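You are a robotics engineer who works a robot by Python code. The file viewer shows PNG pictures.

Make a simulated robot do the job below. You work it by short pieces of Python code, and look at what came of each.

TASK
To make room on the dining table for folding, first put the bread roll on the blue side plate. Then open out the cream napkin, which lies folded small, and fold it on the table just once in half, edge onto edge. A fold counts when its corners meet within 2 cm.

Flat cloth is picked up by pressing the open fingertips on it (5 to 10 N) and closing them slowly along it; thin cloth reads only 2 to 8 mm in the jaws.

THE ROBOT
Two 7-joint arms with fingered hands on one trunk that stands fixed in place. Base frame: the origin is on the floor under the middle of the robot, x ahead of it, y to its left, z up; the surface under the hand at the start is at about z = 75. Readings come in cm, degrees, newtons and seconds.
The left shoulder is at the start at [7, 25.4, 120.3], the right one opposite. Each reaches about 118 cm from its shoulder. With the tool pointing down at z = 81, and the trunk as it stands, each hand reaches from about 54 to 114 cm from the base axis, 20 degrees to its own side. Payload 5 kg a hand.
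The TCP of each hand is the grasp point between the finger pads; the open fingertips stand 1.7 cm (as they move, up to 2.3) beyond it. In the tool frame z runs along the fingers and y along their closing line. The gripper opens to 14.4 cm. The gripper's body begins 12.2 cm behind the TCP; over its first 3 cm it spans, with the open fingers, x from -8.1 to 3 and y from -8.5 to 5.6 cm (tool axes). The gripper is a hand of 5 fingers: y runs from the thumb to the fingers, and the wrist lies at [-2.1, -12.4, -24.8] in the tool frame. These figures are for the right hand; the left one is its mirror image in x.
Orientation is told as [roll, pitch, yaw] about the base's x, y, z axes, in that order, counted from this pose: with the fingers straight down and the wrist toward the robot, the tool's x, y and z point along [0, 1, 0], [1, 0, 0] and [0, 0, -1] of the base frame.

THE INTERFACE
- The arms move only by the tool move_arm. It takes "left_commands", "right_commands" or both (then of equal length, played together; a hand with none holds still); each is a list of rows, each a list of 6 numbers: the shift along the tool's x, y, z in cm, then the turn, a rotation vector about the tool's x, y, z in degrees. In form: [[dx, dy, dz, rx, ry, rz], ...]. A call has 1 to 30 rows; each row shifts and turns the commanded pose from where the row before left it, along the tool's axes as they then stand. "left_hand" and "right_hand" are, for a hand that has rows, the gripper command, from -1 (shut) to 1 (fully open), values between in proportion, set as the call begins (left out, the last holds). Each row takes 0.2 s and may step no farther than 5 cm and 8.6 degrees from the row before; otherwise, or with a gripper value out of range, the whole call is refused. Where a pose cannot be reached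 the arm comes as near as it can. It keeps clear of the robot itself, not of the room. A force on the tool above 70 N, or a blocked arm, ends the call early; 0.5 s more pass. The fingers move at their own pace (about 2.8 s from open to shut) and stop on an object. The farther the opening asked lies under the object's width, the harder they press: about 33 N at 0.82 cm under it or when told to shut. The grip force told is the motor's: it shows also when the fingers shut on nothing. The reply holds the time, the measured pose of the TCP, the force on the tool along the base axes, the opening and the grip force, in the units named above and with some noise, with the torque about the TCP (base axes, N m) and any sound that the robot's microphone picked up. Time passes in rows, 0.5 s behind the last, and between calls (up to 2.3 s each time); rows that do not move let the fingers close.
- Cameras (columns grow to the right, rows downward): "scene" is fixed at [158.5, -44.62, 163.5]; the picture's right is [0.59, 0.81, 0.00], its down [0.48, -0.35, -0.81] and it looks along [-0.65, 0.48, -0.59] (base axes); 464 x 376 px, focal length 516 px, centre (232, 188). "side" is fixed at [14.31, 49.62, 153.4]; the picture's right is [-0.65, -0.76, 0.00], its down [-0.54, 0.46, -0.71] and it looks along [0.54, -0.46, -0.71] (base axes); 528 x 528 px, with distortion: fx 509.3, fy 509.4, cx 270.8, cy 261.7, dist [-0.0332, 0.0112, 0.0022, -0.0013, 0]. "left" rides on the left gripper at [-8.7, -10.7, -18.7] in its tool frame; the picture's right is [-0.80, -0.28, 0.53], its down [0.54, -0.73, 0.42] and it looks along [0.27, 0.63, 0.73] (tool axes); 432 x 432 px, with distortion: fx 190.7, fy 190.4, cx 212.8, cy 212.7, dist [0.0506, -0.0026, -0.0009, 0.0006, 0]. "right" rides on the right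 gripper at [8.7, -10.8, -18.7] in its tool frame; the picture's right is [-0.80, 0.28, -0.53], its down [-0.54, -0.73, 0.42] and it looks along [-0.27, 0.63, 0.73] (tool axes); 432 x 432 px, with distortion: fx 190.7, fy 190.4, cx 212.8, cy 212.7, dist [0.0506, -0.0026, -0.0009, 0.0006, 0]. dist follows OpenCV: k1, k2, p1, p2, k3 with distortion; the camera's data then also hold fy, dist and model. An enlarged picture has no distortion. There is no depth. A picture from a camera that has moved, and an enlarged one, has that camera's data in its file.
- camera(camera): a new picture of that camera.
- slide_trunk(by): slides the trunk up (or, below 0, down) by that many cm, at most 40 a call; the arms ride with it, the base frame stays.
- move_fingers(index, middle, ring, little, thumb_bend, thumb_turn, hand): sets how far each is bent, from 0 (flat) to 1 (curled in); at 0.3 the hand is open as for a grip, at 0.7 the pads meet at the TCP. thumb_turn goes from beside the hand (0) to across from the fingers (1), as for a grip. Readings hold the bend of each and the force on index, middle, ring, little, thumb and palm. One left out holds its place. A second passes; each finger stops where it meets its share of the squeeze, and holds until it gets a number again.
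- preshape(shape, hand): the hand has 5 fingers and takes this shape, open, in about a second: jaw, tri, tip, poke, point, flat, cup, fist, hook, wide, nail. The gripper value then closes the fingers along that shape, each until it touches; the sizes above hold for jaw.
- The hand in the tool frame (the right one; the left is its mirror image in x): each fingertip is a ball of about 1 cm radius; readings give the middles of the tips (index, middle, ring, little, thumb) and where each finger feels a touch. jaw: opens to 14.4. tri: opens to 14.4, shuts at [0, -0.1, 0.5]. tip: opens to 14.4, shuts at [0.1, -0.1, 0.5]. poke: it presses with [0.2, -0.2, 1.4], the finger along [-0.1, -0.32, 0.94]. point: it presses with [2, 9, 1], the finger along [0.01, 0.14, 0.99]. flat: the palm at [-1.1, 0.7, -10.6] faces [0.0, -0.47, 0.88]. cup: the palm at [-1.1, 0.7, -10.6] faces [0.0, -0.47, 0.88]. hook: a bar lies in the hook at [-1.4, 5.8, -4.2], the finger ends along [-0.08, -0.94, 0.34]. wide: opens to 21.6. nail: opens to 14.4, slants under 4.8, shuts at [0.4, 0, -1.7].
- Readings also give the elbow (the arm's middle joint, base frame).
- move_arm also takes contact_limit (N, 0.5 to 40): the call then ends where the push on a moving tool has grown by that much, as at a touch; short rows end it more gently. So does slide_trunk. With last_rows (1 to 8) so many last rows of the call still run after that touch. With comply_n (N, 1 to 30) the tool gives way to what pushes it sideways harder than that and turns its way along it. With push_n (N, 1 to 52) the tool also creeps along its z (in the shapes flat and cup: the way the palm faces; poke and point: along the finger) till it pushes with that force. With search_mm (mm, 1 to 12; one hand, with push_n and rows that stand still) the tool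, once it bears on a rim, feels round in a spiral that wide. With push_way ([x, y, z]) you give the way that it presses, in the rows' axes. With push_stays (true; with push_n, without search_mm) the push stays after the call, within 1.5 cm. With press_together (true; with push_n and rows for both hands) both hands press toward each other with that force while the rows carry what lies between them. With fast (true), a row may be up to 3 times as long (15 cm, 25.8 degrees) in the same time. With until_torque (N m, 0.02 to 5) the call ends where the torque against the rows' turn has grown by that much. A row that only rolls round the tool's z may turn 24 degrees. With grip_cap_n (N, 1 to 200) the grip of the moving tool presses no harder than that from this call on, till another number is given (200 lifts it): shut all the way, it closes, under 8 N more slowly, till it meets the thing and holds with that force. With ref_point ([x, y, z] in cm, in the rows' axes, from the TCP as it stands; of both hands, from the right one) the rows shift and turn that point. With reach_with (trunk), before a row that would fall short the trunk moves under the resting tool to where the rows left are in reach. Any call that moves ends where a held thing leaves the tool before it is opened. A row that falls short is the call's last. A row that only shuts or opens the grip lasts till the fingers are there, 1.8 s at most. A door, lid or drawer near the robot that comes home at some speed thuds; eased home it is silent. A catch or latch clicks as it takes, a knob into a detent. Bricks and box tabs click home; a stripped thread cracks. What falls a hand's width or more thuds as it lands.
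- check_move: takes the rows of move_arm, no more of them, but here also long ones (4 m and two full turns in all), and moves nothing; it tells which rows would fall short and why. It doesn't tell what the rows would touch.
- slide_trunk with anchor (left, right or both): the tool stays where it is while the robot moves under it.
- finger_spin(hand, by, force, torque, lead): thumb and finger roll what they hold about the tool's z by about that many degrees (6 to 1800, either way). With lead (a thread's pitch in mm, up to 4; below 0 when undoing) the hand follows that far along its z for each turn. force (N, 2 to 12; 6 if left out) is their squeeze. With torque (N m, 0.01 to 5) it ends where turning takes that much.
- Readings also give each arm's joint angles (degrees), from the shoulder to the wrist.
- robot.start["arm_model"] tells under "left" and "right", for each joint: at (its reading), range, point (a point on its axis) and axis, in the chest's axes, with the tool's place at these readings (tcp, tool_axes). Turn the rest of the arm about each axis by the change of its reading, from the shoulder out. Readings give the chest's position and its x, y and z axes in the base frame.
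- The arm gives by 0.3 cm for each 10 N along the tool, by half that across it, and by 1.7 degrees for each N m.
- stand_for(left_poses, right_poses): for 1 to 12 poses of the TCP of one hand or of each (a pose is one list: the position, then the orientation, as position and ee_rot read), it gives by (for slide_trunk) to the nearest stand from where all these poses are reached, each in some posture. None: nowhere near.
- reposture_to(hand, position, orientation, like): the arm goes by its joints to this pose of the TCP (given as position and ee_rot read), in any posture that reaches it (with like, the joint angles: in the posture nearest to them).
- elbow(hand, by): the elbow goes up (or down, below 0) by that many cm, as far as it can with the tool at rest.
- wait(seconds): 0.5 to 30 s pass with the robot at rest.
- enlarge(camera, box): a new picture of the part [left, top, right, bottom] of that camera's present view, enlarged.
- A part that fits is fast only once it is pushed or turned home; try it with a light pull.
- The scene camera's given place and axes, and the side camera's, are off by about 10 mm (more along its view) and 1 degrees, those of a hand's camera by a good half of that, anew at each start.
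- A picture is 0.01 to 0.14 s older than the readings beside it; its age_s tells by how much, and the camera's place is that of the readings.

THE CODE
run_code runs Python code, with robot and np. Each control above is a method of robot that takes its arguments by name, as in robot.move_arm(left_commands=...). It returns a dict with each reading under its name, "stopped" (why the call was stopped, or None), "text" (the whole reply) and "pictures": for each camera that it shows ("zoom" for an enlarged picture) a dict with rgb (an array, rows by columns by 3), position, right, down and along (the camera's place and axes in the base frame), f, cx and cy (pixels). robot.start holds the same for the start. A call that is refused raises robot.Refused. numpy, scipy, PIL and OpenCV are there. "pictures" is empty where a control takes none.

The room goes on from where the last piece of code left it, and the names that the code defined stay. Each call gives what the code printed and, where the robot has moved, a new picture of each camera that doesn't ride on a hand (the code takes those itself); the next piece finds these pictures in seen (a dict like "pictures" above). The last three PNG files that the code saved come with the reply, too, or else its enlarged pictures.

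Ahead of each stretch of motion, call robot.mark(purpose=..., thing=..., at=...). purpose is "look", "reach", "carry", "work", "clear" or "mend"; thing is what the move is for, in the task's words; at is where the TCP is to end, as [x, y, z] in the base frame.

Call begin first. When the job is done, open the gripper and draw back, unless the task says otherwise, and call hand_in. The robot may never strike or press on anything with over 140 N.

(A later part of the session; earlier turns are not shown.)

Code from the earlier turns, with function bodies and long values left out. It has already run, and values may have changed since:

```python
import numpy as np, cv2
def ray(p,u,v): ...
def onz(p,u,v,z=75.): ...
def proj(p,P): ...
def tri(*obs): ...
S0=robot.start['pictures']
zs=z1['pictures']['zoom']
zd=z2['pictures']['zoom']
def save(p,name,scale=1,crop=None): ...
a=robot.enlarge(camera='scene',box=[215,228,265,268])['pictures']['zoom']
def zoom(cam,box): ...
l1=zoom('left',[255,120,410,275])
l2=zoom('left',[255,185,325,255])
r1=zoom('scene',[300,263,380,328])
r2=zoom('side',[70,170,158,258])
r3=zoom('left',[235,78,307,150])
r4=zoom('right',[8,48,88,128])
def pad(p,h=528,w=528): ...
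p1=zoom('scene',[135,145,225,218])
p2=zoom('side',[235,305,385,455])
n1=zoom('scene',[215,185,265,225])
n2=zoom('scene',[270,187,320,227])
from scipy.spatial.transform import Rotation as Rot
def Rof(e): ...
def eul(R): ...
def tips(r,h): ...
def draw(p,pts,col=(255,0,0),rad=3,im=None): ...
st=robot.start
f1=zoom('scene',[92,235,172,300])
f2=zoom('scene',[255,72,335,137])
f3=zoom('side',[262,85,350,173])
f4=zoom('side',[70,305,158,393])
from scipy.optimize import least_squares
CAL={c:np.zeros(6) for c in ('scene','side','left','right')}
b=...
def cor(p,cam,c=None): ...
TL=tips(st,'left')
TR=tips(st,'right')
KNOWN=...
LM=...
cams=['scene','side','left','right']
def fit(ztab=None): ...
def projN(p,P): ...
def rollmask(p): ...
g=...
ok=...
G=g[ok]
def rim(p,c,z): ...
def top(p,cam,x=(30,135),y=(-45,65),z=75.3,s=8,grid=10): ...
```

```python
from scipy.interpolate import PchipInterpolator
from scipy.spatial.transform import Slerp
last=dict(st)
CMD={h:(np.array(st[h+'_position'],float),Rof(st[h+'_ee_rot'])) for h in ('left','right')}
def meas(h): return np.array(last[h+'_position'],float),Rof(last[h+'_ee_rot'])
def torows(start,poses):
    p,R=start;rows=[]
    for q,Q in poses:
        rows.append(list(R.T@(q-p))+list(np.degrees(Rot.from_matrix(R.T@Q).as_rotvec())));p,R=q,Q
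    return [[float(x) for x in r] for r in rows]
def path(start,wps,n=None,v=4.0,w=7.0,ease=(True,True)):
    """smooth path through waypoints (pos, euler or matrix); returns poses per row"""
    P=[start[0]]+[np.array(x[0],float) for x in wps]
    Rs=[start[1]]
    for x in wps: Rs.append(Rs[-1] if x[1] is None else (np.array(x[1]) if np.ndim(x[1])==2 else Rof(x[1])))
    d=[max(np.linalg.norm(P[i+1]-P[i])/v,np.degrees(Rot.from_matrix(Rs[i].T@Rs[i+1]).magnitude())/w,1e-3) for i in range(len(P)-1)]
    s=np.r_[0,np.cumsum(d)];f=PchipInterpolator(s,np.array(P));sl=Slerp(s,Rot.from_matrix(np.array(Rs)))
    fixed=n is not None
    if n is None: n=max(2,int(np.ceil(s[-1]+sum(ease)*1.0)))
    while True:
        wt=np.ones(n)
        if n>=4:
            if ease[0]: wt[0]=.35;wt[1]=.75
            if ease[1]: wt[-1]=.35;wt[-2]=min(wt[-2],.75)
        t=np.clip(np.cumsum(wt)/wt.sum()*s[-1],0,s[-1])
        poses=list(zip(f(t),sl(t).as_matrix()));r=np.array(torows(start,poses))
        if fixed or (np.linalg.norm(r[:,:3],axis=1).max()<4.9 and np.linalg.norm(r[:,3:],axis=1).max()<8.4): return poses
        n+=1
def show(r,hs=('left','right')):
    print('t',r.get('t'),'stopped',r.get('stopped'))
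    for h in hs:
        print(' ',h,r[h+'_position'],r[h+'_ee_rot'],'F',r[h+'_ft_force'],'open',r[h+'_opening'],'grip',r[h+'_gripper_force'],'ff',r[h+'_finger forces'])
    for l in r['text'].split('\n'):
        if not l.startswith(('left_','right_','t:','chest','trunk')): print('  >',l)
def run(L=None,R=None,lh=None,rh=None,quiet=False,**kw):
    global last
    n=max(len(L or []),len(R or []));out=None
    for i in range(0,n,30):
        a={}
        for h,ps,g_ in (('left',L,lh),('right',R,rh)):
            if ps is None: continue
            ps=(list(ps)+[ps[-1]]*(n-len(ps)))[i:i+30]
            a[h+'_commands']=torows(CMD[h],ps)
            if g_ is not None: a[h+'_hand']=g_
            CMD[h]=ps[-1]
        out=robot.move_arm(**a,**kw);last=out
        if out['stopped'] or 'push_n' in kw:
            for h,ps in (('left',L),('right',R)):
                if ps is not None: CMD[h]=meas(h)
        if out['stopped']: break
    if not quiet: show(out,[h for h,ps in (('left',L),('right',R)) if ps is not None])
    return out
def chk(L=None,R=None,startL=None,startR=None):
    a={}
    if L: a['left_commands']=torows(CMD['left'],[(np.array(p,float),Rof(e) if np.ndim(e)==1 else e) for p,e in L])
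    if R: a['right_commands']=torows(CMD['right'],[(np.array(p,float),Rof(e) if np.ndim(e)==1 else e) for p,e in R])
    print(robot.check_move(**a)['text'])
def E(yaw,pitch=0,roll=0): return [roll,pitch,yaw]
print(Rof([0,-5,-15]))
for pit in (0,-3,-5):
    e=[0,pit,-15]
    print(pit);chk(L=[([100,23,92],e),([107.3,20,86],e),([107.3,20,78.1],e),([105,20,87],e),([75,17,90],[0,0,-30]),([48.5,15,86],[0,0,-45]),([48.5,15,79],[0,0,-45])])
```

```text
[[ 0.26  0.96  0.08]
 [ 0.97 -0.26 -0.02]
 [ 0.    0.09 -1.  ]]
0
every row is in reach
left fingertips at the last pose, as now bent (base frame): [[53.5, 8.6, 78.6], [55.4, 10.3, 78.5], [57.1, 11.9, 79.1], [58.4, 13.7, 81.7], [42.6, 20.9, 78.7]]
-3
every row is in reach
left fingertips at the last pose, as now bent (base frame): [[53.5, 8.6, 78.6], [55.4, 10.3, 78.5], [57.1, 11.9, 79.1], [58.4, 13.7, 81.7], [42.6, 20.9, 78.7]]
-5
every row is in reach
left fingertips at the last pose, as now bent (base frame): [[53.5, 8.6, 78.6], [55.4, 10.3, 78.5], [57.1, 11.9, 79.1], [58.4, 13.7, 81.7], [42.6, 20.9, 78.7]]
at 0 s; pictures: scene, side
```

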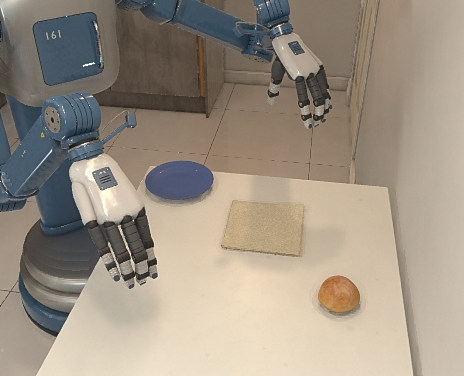

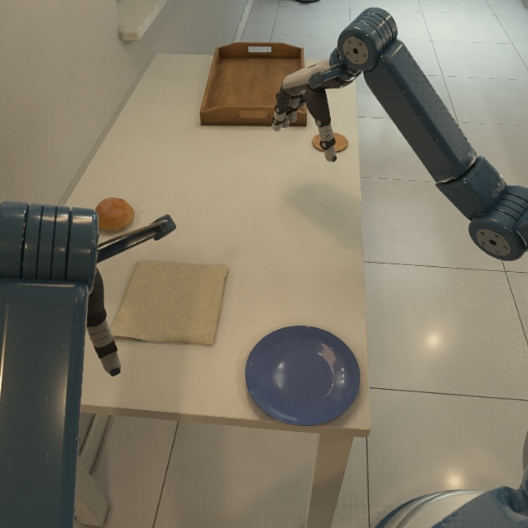

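```python
eR=[0,-3,-15]
roll=np.array([107.55,20.5,0]);gR=roll-Rof(eR)[:,0]*0.6;gR[2]=78.1
robot.mark(purpose='reach',thing='bread roll',at=list(map(float,gR)))
run(L=path(CMD['left'],[([90,27,93],[0,-2,-12]),(gR+[-1.2,.4,9.5],eR),(gR+[0,0,6.0],eR)]),lh=0.8)
print(last['left_fingertips'],tips(last,'left'),last['chest position'],last['left_joint angles'])
pl=robot.camera(camera='left')['pictures']['left']
q=cor(pl,'left');im=draw(q,[[107.55+4.4*np.cos(t),20.5+4.4*np.sin(t),76.7] for t in np.arange(0,6.28,.3)],rad=1)
save(draw(q,tips(last,'left'),im=im,col=(0,255,0)),'a.png',2)
```

```text
t 3.7 stopped None
  left [107.64, 19.72, 84.09] [-0.1, -3.0, -15.3] F [-0.1, 0.0, 0.4] open 12.85 grip 0.1 ff [0.1, 0.0, 0.1, 0.0, 0.0, 0.0]
  > left joints allow a turn about the tool's z of: [10.0, -60.0]
[[-0.78, 7.6, 0.53], [1.64, 7.61, 0.58], [3.88, 7.55, -0.04], [6.11, 7.43, -2.26], [-0.04, -7.61, 0.46]] [[114.78  16.96  83.96]
 [115.43  19.29  83.91]
 [115.93  21.47  84.52]
 [116.3   23.69  86.73]
 [100.32  21.68  83.23]] [0.78, 0.07, 120.26] [68.8, 9.8, -34.3, 35.3, 39.2, -57.6, -5.5]
at 4 s; pictures: scene, side, a.png
```

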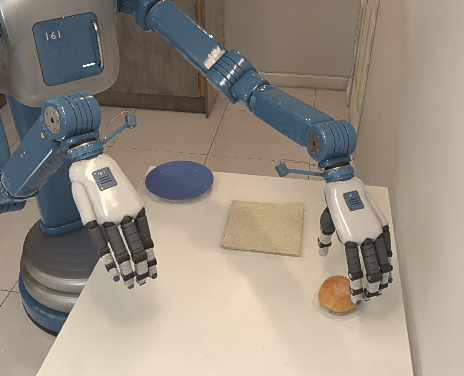

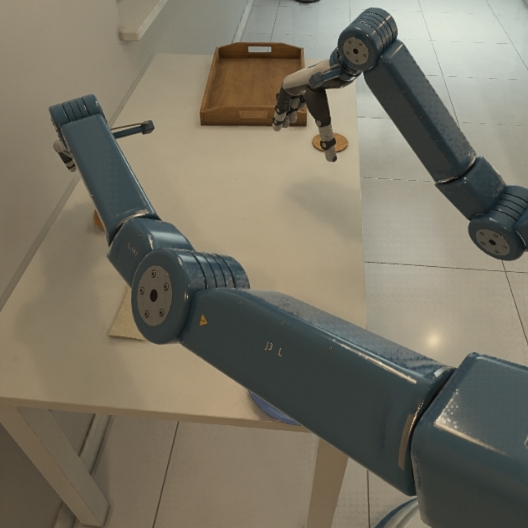

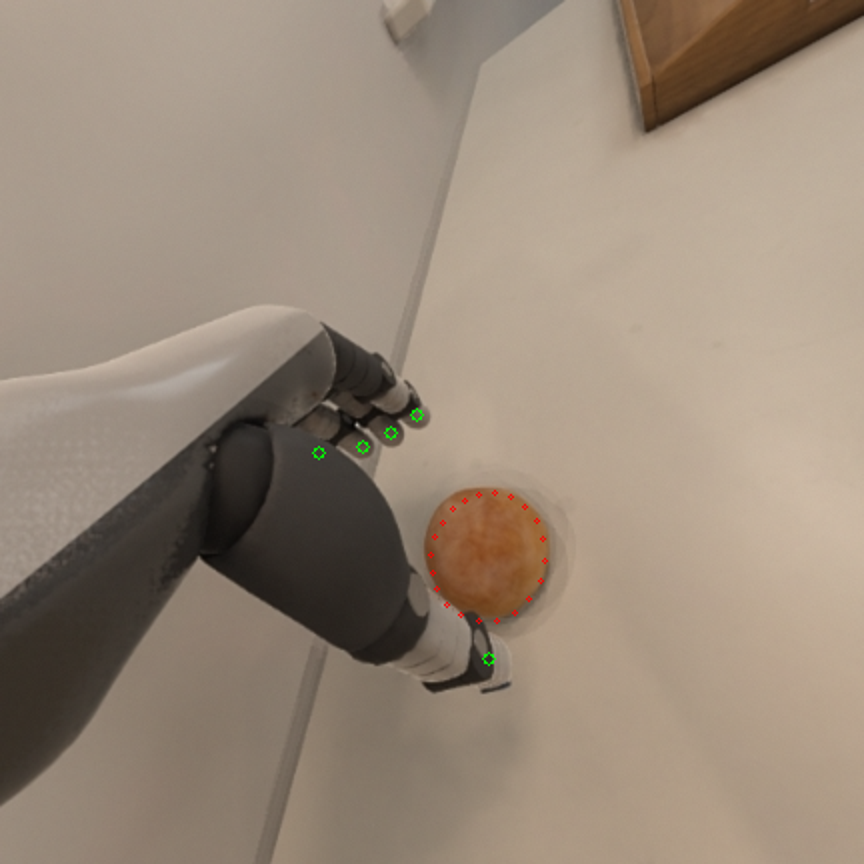

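```python
gR=np.array([107.25,20.1,77.7])
run(L=path(CMD['left'],[(gR,eR)],n=4))
run(L=[CMD['left']]*9,lh=-1,grip_cap_n=7)
print(last['left_fingertips'],tips(last,'left'))
pl=robot.camera(camera='left')['pictures']['left'];save(pl,'a.png',2)
```

```text
t 5.0 stopped None
  left [107.44, 20.03, 77.55] [-0.2, -3.0, -15.1] F [-0.3, 0.3, -0.3] open 12.85 grip 0.1 ff [0.0, 0.0, 0.1, 0.0, 0.0, 0.1]
  > left joints allow a turn about the tool's z of: [0.0, -50.0]
t 9.5 stopped None
  left [107.19, 20.05, 77.82] [0.0, -3.2, -15.1] F [0.9, -0.2, 0.1] open 2.25 grip 0.0 ff [0.1, 0.0, 0.0, 0.0, 0.0, 0.1]
  > left joints allow a turn about the tool's z of: [10.0, -50.0]
[[-0.83, 1.01, 0.75], [1.49, 0.99, 0.77], [3.91, 0.77, 0.19], [6.08, 0.47, -1.66], [0.05, -4.67, 0.34]] [[107.99  18.98  77.13]
 [108.57  21.22  77.11]
 [108.96  23.62  77.67]
 [109.14  25.82  79.5 ]
 [102.72  21.31  77.22]]
at 10 s; pictures: scene, side, a.png
```

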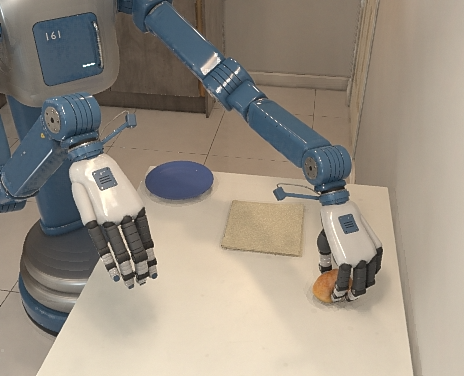

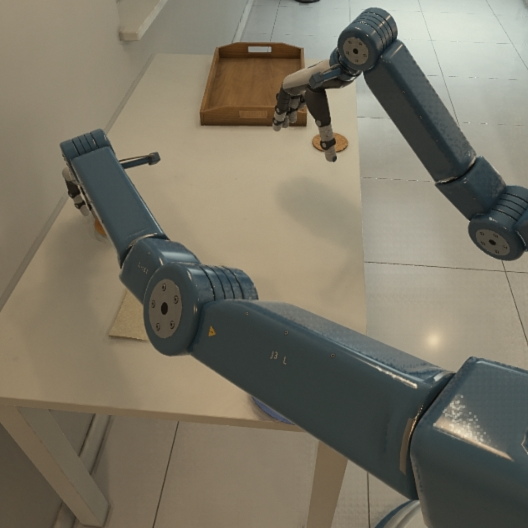

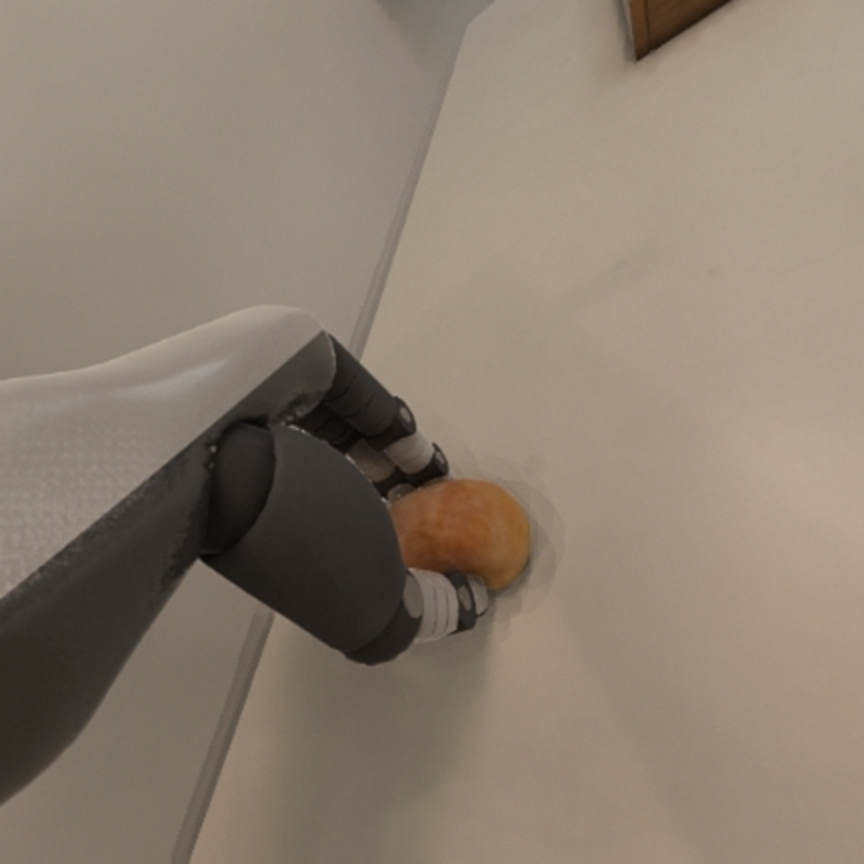

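```python
print(last['text'])
a=zoom('scene',[295,245,395,326]);b=zoom('left',[170,195,300,325]);c=zoom('right',[5,45,95,135])
T=tips(last,'left')
save(np.vstack([np.hstack([pad(draw(cor(a,'scene'),T),432,464),pad(draw(cor(b,'left'),T),432,464)]),np.hstack([pad(draw(cor(c,'right'),T),432,464),pad(r4,432,464)])]),'a.png',1.3)
```

```text
t: 9.5
left_position: [107.19, 20.05, 77.82]
left_ee_rot: [0.0, -3.2, -15.1]
left_ft_force: [0.9, -0.2, 0.1]
left_mean force: [-0.08, 0.03, 0.04]
left_wrist_torque: [-0.05, -0.02, 0.02]
left_opening: 2.25
left_gripper_force: 0.0
left_shape: jaw
left_bend: [0.68, 0.69, 0.7, 0.71, 0.55, 1.0]
left_finger forces: [0.1, 0.0, 0.0, 0.0, 0.0, 0.1]
left_fingertips: [[-0.83, 1.01, 0.75], [1.49, 0.99, 0.77], [3.91, 0.77, 0.19], [6.08, 0.47, -1.66], [0.05, -4.67, 0.34]]
left_joint angles: [65.9, 8.9, -33.7, 31.8, 38.9, -52.0, -7.6]
left_elbow: [50.62, 30.69, 103.69]
right_position: [84.43, -17.15, 93.07]
right_ee_rot: [-0.2, 0.1, 0.0]
right_ft_force: [0.4, -0.5, 0.0]
right_mean force: [-0.05, -0.11, 0.04]
right_wrist_torque: [-0.01, 0.0, -0.01]
right_opening: 14.37
right_gripper_force: 0.0
right_shape: jaw
right_bend: [0.3, 0.3, 0.3, 0.3, 0.3, 0.97]
right_finger forces: [0.1, 0.0, 0.1, 0.0, 0.1, 0.0]
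right_fingertips: [[0.93, 8.0, 0.45], [-1.6, 8.25, 0.59], [-3.94, 8.28, 0.0], [-6.04, 8.01, -2.69], [-0.07, -8.28, 0.37]]
right_joint angles: [44.3, 9.3, -16.7, 97.7, 11.0, -101.6, 18.0]
right_elbow: [41.69, -31.78, 89.27]
left joints allow a turn about the tool's z of: [10.0, -50.0]
trunk travel left (down, up): [-30.0, 64.0]
chest position: [0.76, 0.08, 120.26]
chest axes: [[1.0, 0.0, -0.0072], [0.0, 1.0, -0.0003], [0.0072, 0.0003, 1.0]]
at 10 s; pictures: a.png
```

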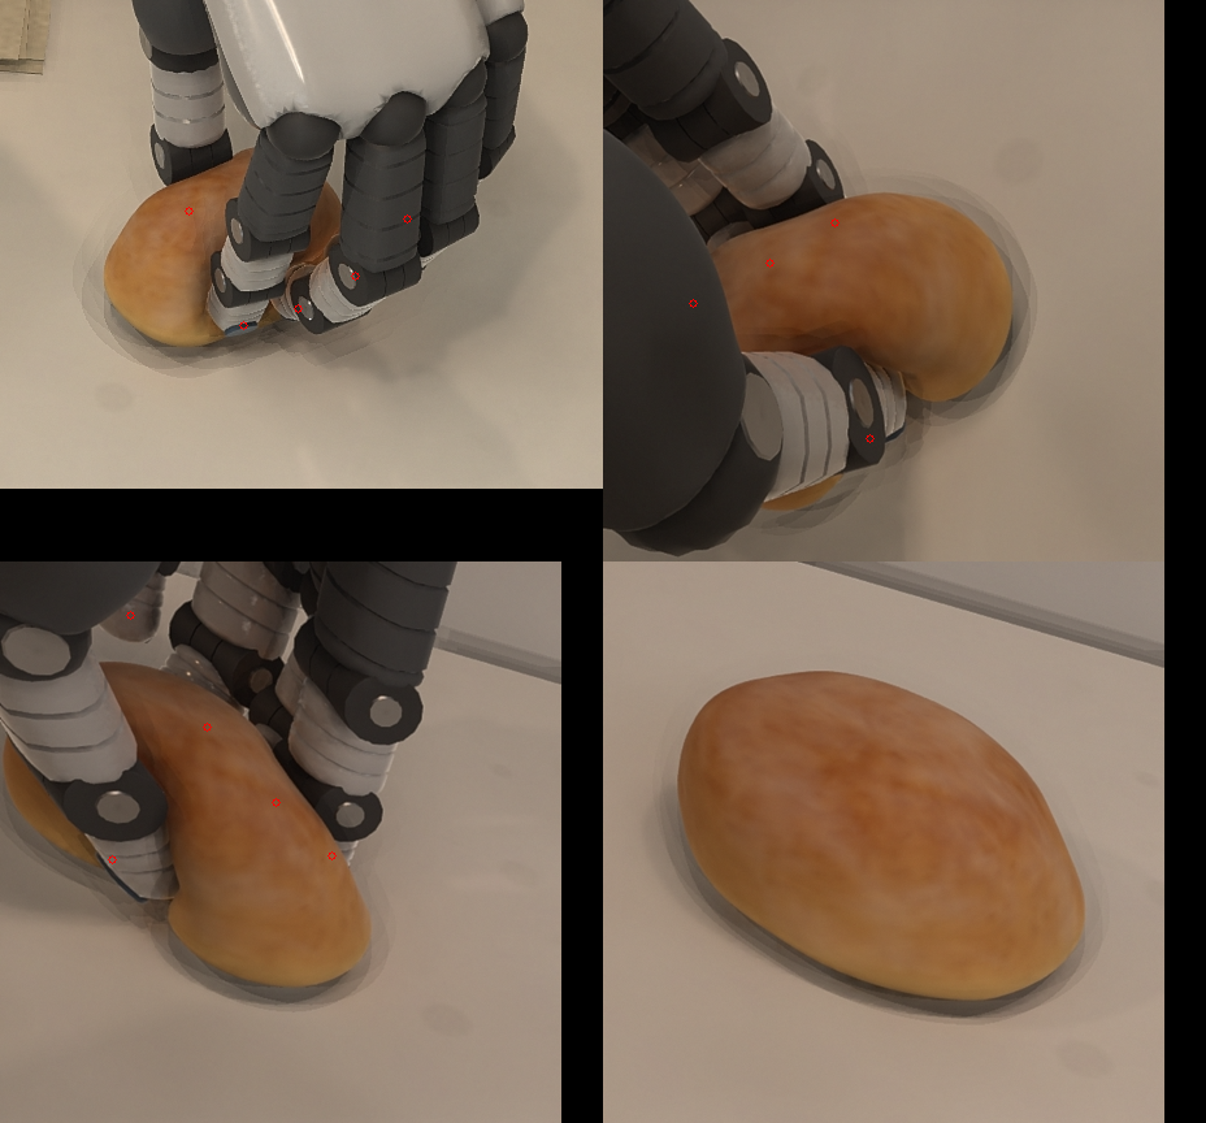

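```python
robot.mark(purpose='mend',thing='bread roll',at=list(map(float,gR)))
run(L=[CMD['left']]*4,lh=-0.1)
print(last['left_fingertips'],last['left_bend'])
def trio(boxs=[295,245,395,326],boxl=[170,195,300,325],boxr=[5,45,95,135],name='a.png'):
    a=zoom('scene',boxs);b=zoom('left',boxl);c=zoom('right',boxr)
    save(np.hstack([pad(a,432,464),pad(b,432,432),pad(c,432,432)]),name,1.2);return a,b,c
_=trio()
```

```text
t 11.9 stopped None
  left [107.15, 20.04, 77.78] [0.1, -3.0, -15.1] F [-1.1, -0.7, 0.3] open 6.44 grip 0.0 ff [0.1, 0.0, 0.2, 0.0, 0.0, 0.0]
  > left joints allow a turn about the tool's z of: [10.0, -50.0]
[[-0.92, 4.14, 0.56], [1.59, 4.28, 0.63], [3.89, 4.28, 0.05], [6.08, 4.55, -1.64], [-0.01, -4.36, 0.41]] [0.52, 0.52, 0.52, 0.52, 0.52, 1.0]
at 12 s; pictures: scene, side, a.png
```

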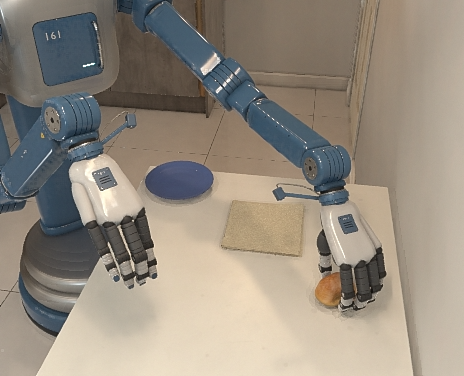

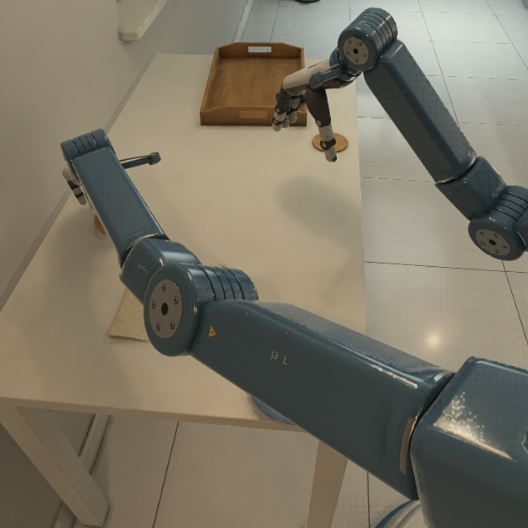

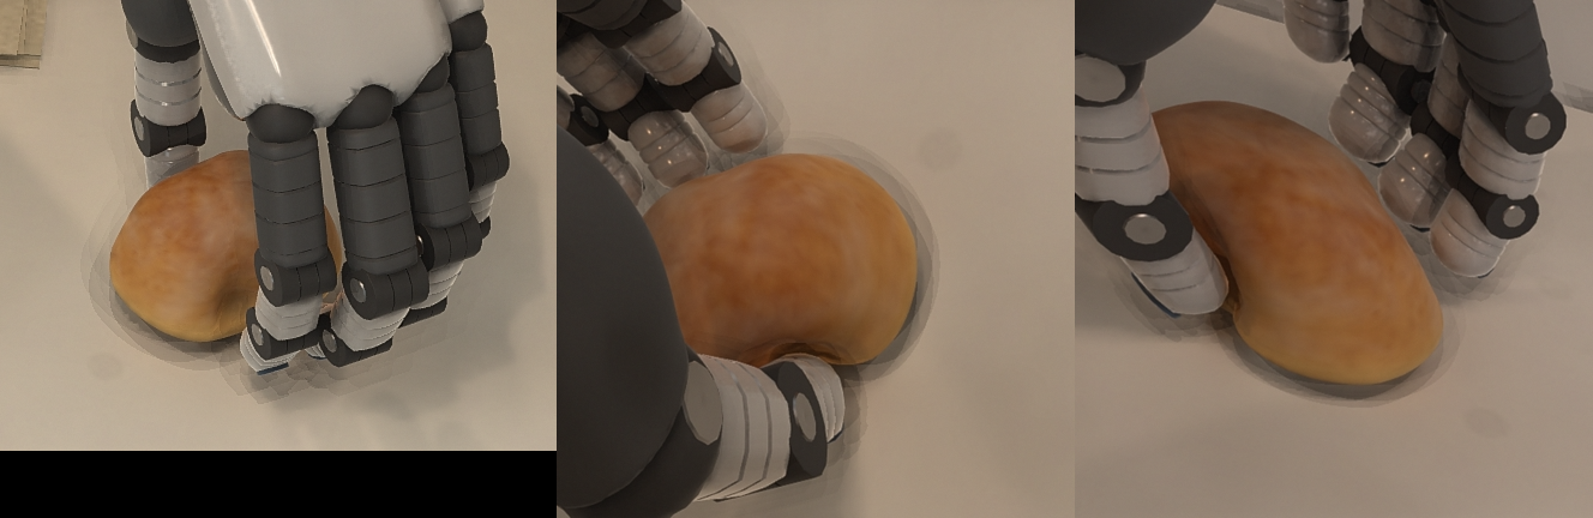

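```python
last=robot.wait(seconds=4);show(last,['left'])
a,b,c=trio()
```

```text
t 15.9 stopped None
  left [107.15, 20.04, 77.79] [0.1, -3.0, -15.1] F [0.2, 0.5, 0.5] open 6.51 grip 0.0 ff [0.0, 0.0, 0.1, 0.0, 0.1, 0.1]
at 16 s; pictures: scene, side, a.png
```

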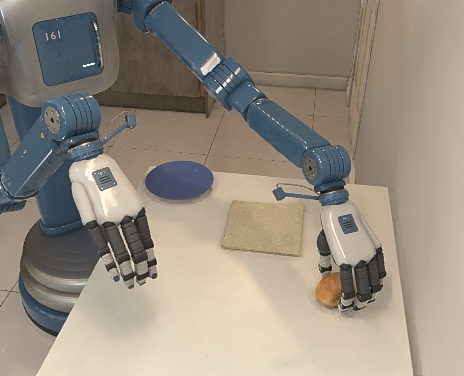

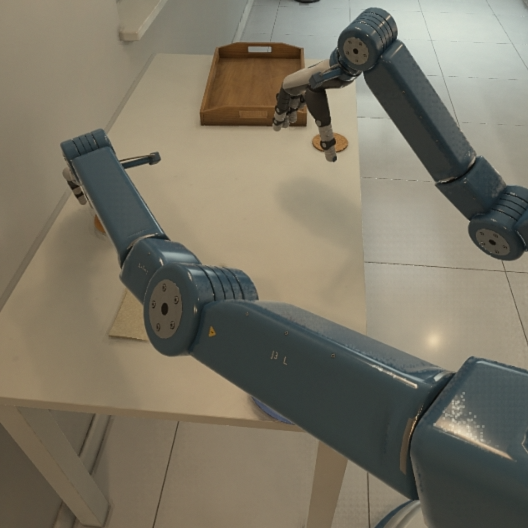

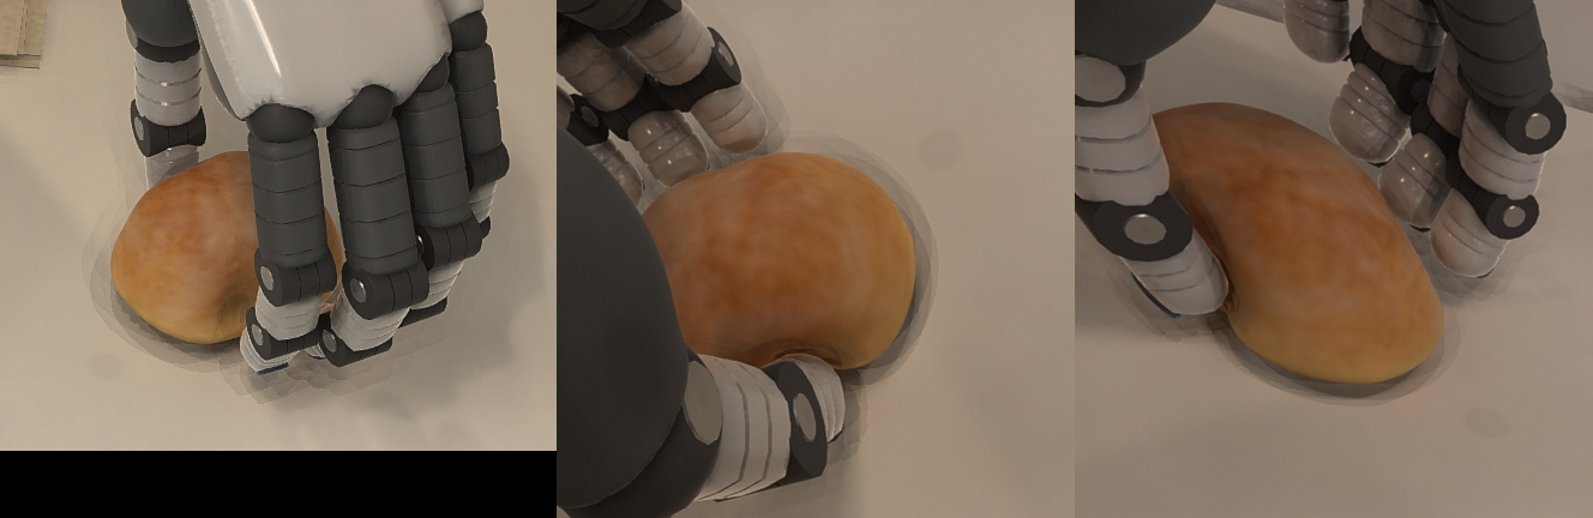

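```python
a0,b0,c0=a,b,c
last=robot.wait(seconds=15);show(last,['left']);print(last['left_mean force'] if 'left_mean force' in last else '')
a,b,c=trio()
e=zoom('right',[25,75,75,125]);f=zoom('left',[195,205,265,275]);g=zoom('scene',[318,280,368,320])
save(np.hstack([pad(g,432,464),pad(f,432,432),pad(e,432,432)]),'b.png',1.2)
```

```text
t 30.9 stopped None
  left [107.15, 20.04, 77.79] [0.1, -3.0, -15.1] F [-0.4, 0.0, 0.2] open 6.51 grip 0.1 ff [0.1, 0.0, 0.0, 0.0, 0.1, 0.0]
[-0.07, 0.02, 0.01]
at 31 s; pictures: scene, side, a.png, b.png
```

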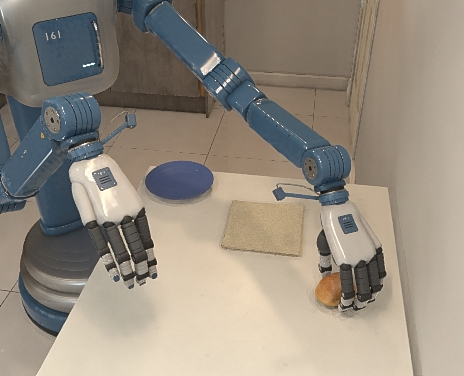

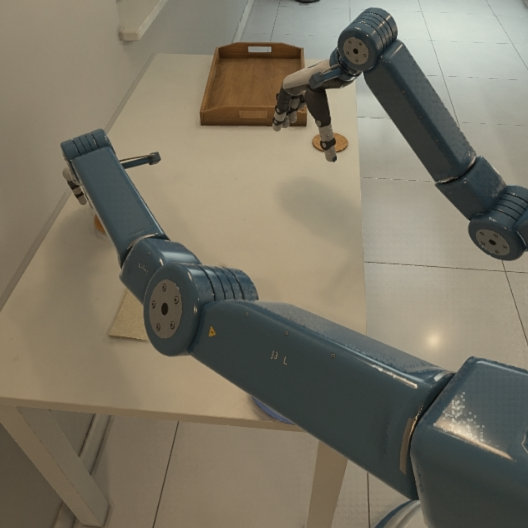

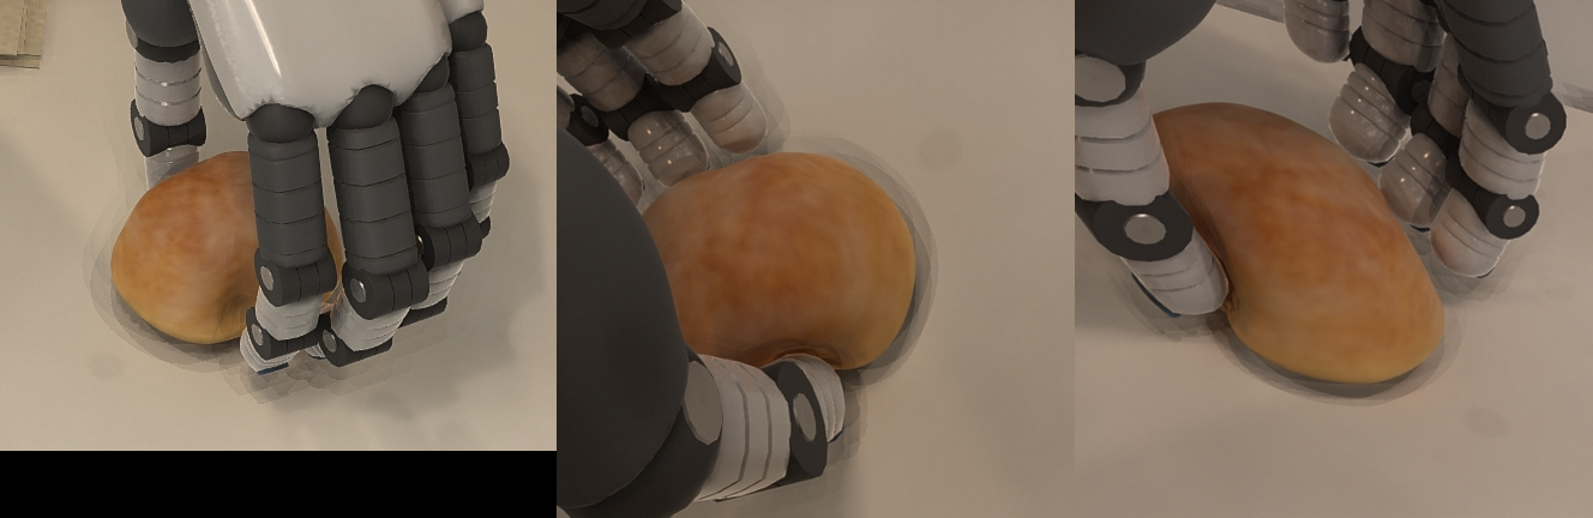

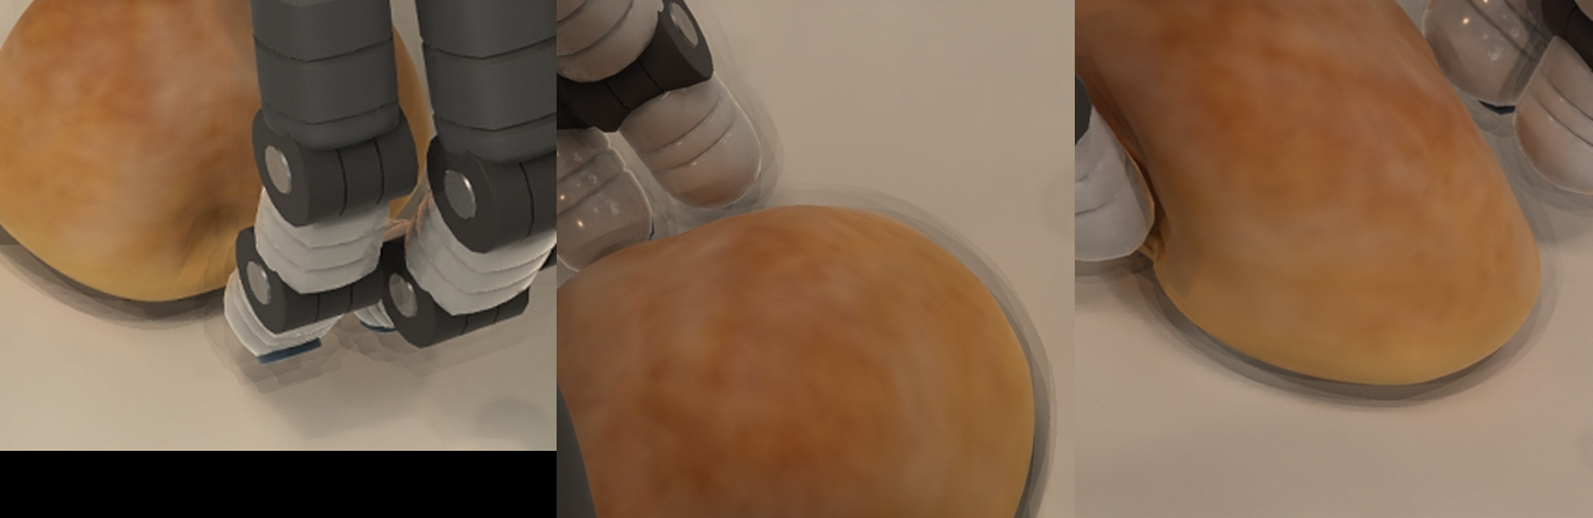

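```python
robot.mark(purpose='reach',thing='bread roll',at=list(map(float,gR)))
run(L=[CMD['left']]*4,lh=-0.34)
print(last['left_fingertips'],last['left_bend'],last.get('left_mean force'))
a,b,c=trio()
```

```text
t 32.9 stopped None
  left [107.16, 20.04, 77.79] [0.1, -3.0, -15.1] F [0.4, -0.4, 0.3] open 4.36 grip 1.2 ff [0.1, 0.0, 0.0, 0.1, 0.0, 0.0]
  > left joints allow a turn about the tool's z of: [10.0, -50.0]
[[-0.82, 2.97, 0.5], [1.63, 3.17, 0.45], [3.89, 2.75, 0.06], [5.91, 3.05, -1.63], [-0.01, -3.3, 0.44]] [0.59, 0.58, 0.61, 0.61, 0.58, 1.0] [-0.18, 0.08, 0.03]
at 33 s; pictures: scene, side, a.png
```

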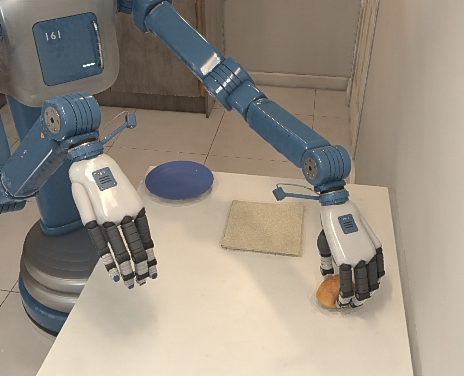

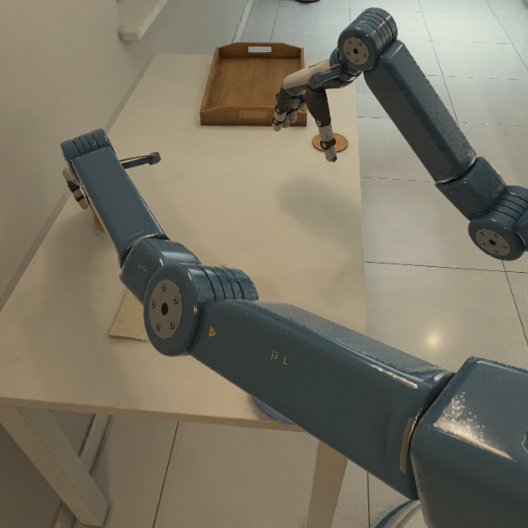

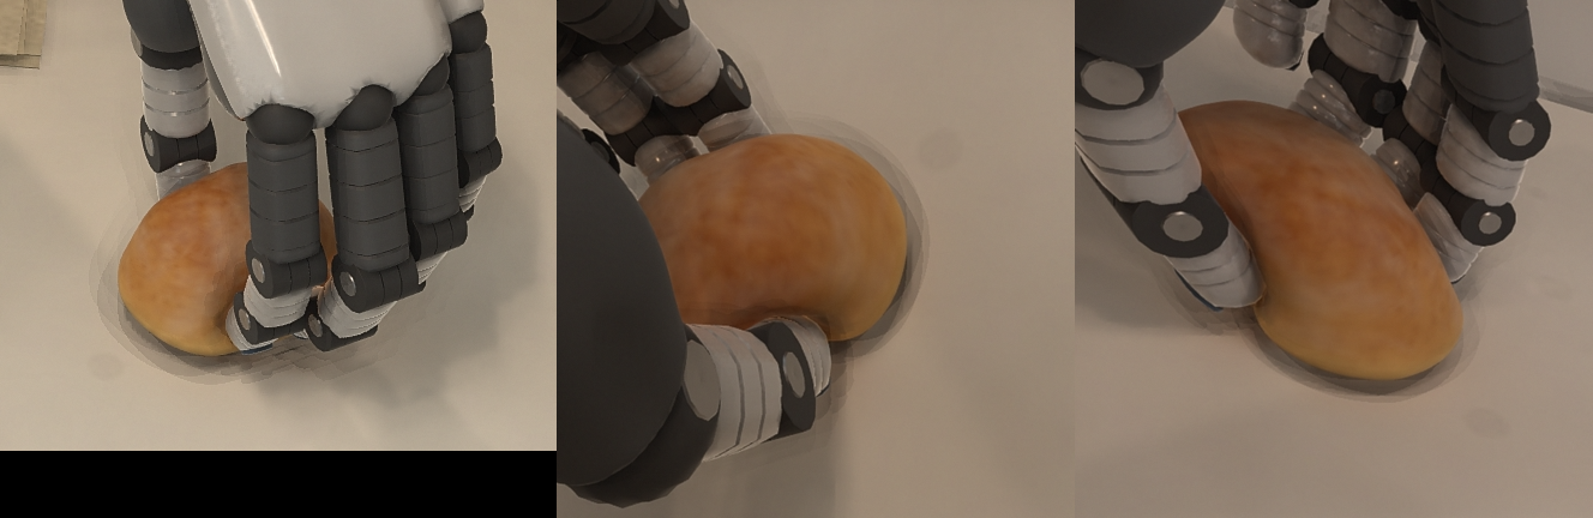

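```python
robot.mark(purpose='carry',thing='bread roll',at=[48.3,14.6,78.4])
run(L=path(CMD['left'],[(gR+[-0.2,0,1.5],eR),(gR+[-1,0,4],eR)],n=5))
a,b,c=trio(boxr=[5,25,105,125])
```

```text
t 35.0 stopped None
  left [106.25, 20.07, 81.79] [0.1, -3.0, -15.1] F [-0.5, 0.2, -0.8] open 4.3 grip 0.8 ff [0.0, 0.0, 0.0, 0.0, 0.0, 0.0]
  > left joints allow a turn about the tool's z of: [20.0, -60.0]
at 35 s; pictures: scene, side, a.png
```

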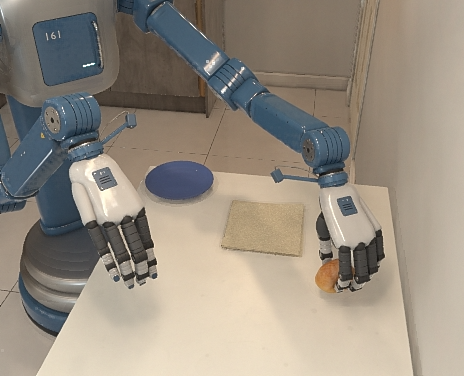

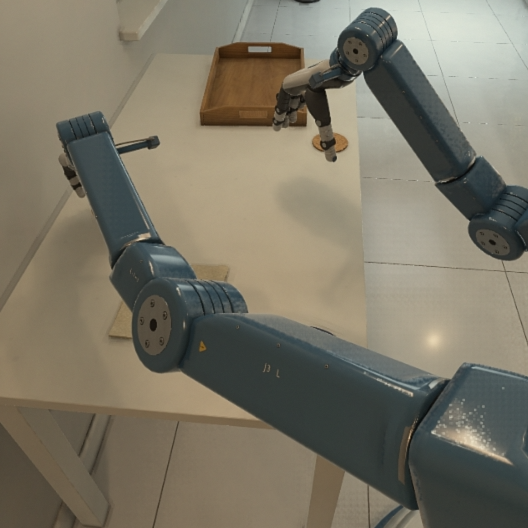

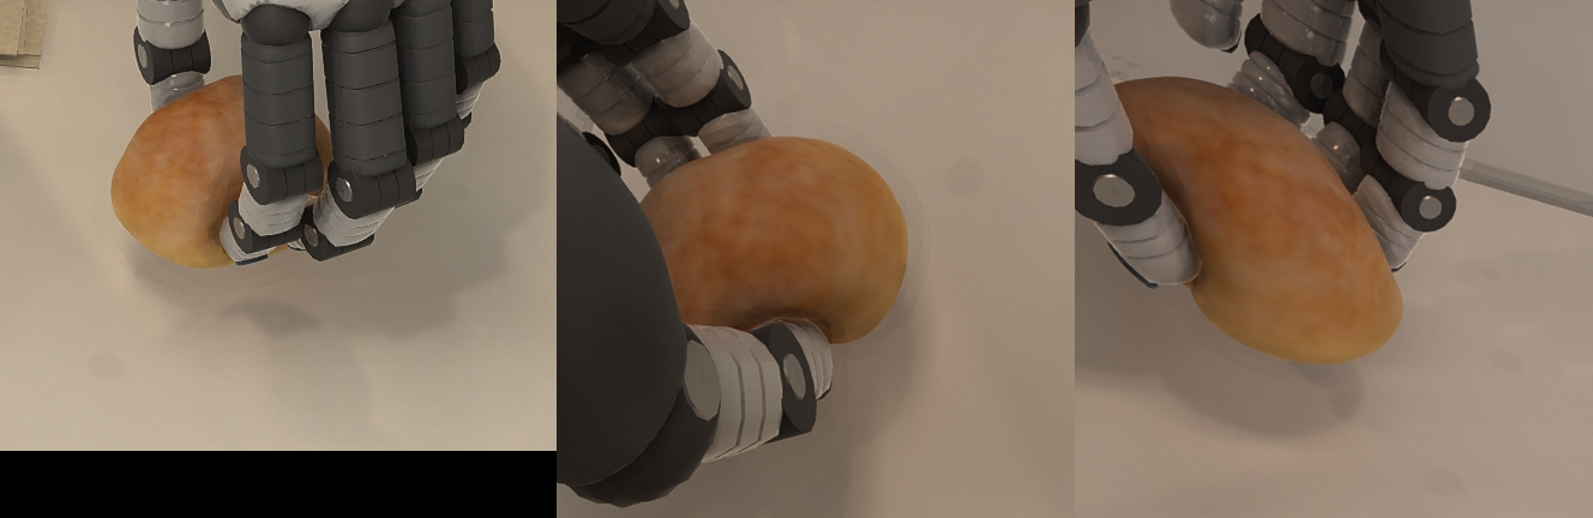

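```python
eP=[0,-3,-42]
gP=np.array([48.5,15.0,0])-Rof(eP)[:,0]*0.4;gP[2]=78.4
run(L=path(CMD['left'],[([98,19.5,83.3],[0,-3,-18]),([62,16,83.5],[0,-3,-37]),(gP+[0.3,0,2.6],eP)],v=3.2))
print(last['left_joint angles'],last['left_elbow'])
a=zoom('scene',[135,130,235,211]);b=zoom('left',[140,165,340,365]);c=zoom('side',[235,290,385,440])
save(np.hstack([pad(a,528,464),pad(b,528,432),pad(c,528,528)]),'a.png',1.1)
```

```text
t 40.3 stopped None
  left [48.45, 14.6, 81.05] [-0.2, -3.0, -41.7] F [-0.5, 0.5, 0.4] open 4.29 grip 0.7 ff [0.1, 0.0, 0.0, 0.0, 0.0, 0.0]
  > left joints allow a turn about the tool's z of: [230.0, 0.0]
[13.6, 48.8, -30.8, 142.9, 41.9, -75.9, 18.7] [17.75, 58.95, 89.66]
at 40 s; pictures: scene, side, a.png
```

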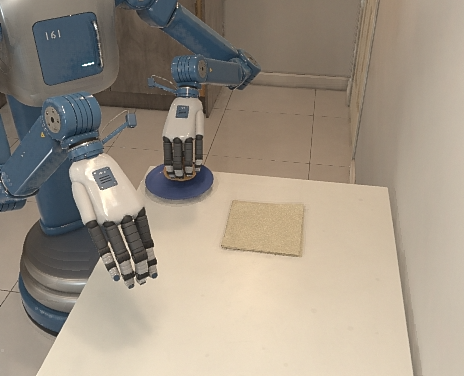

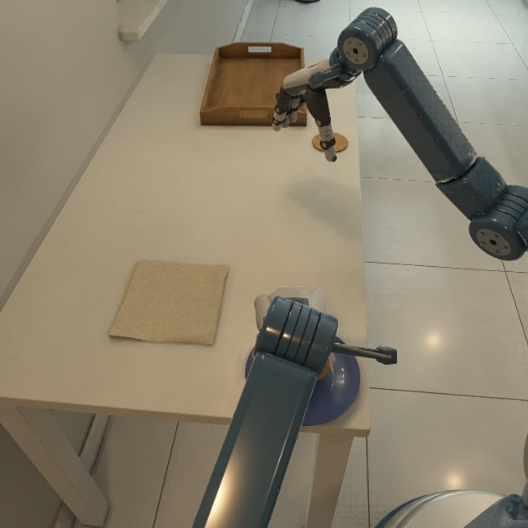

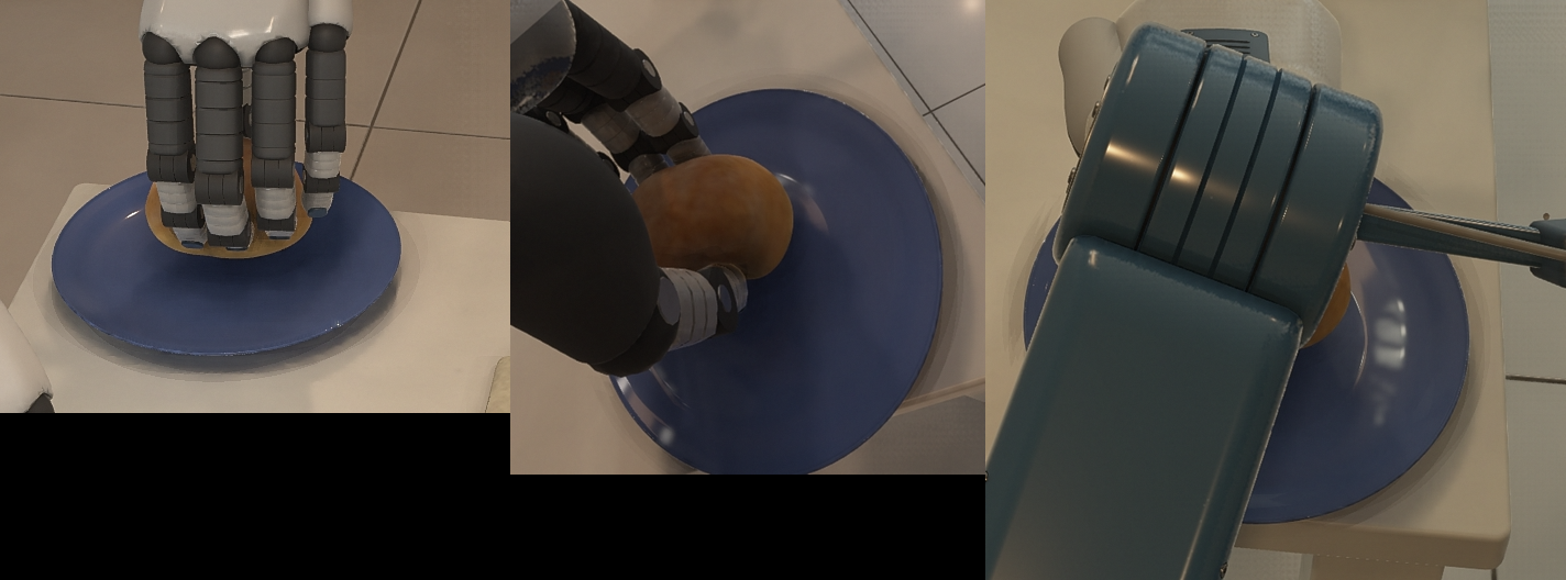

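```python
run(L=path(CMD['left'],[(gP+[0.1,0.1,-0.05],eP)],n=5),contact_limit=4)
robot.mark(purpose='clear',thing='bread roll',at=[50,17,87])
run(L=[CMD['left']]*4,lh=0.25)
print(tips(last,'left'))
a=zoom('scene',[135,130,235,211]);b=zoom('left',[140,165,340,365])
save(np.hstack([pad(a,432,464),pad(b,432,432)]),'a.png',1.5)
```

```text
t 42.0 stopped None
  left [48.26, 14.81, 78.42] [-0.2, -3.0, -41.7] F [0.1, -0.6, 0.7] open 4.29 grip 1.0 ff [0.0, 0.0, 0.0, 0.1, 0.1, 0.0]
  > left joints allow a turn about the tool's z of: [240.0, -10.0]
t 43.6 stopped None
  left [48.26, 14.83, 78.39] [-0.2, -3.0, -41.7] F [0.6, -0.1, -0.4] open 9.03 grip 0.1 ff [0.1, 0.0, 0.0, 0.0, 0.0, 0.0]
  > left joints allow a turn about the tool's z of: [240.0, -10.0]
[[51.72 10.5  78.13]
 [53.38 12.28 78.15]
 [55.05 14.05 78.55]
 [55.85 15.94 80.19]
 [44.1  18.59 77.71]]
at 44 s; pictures: scene, side, a.png
```

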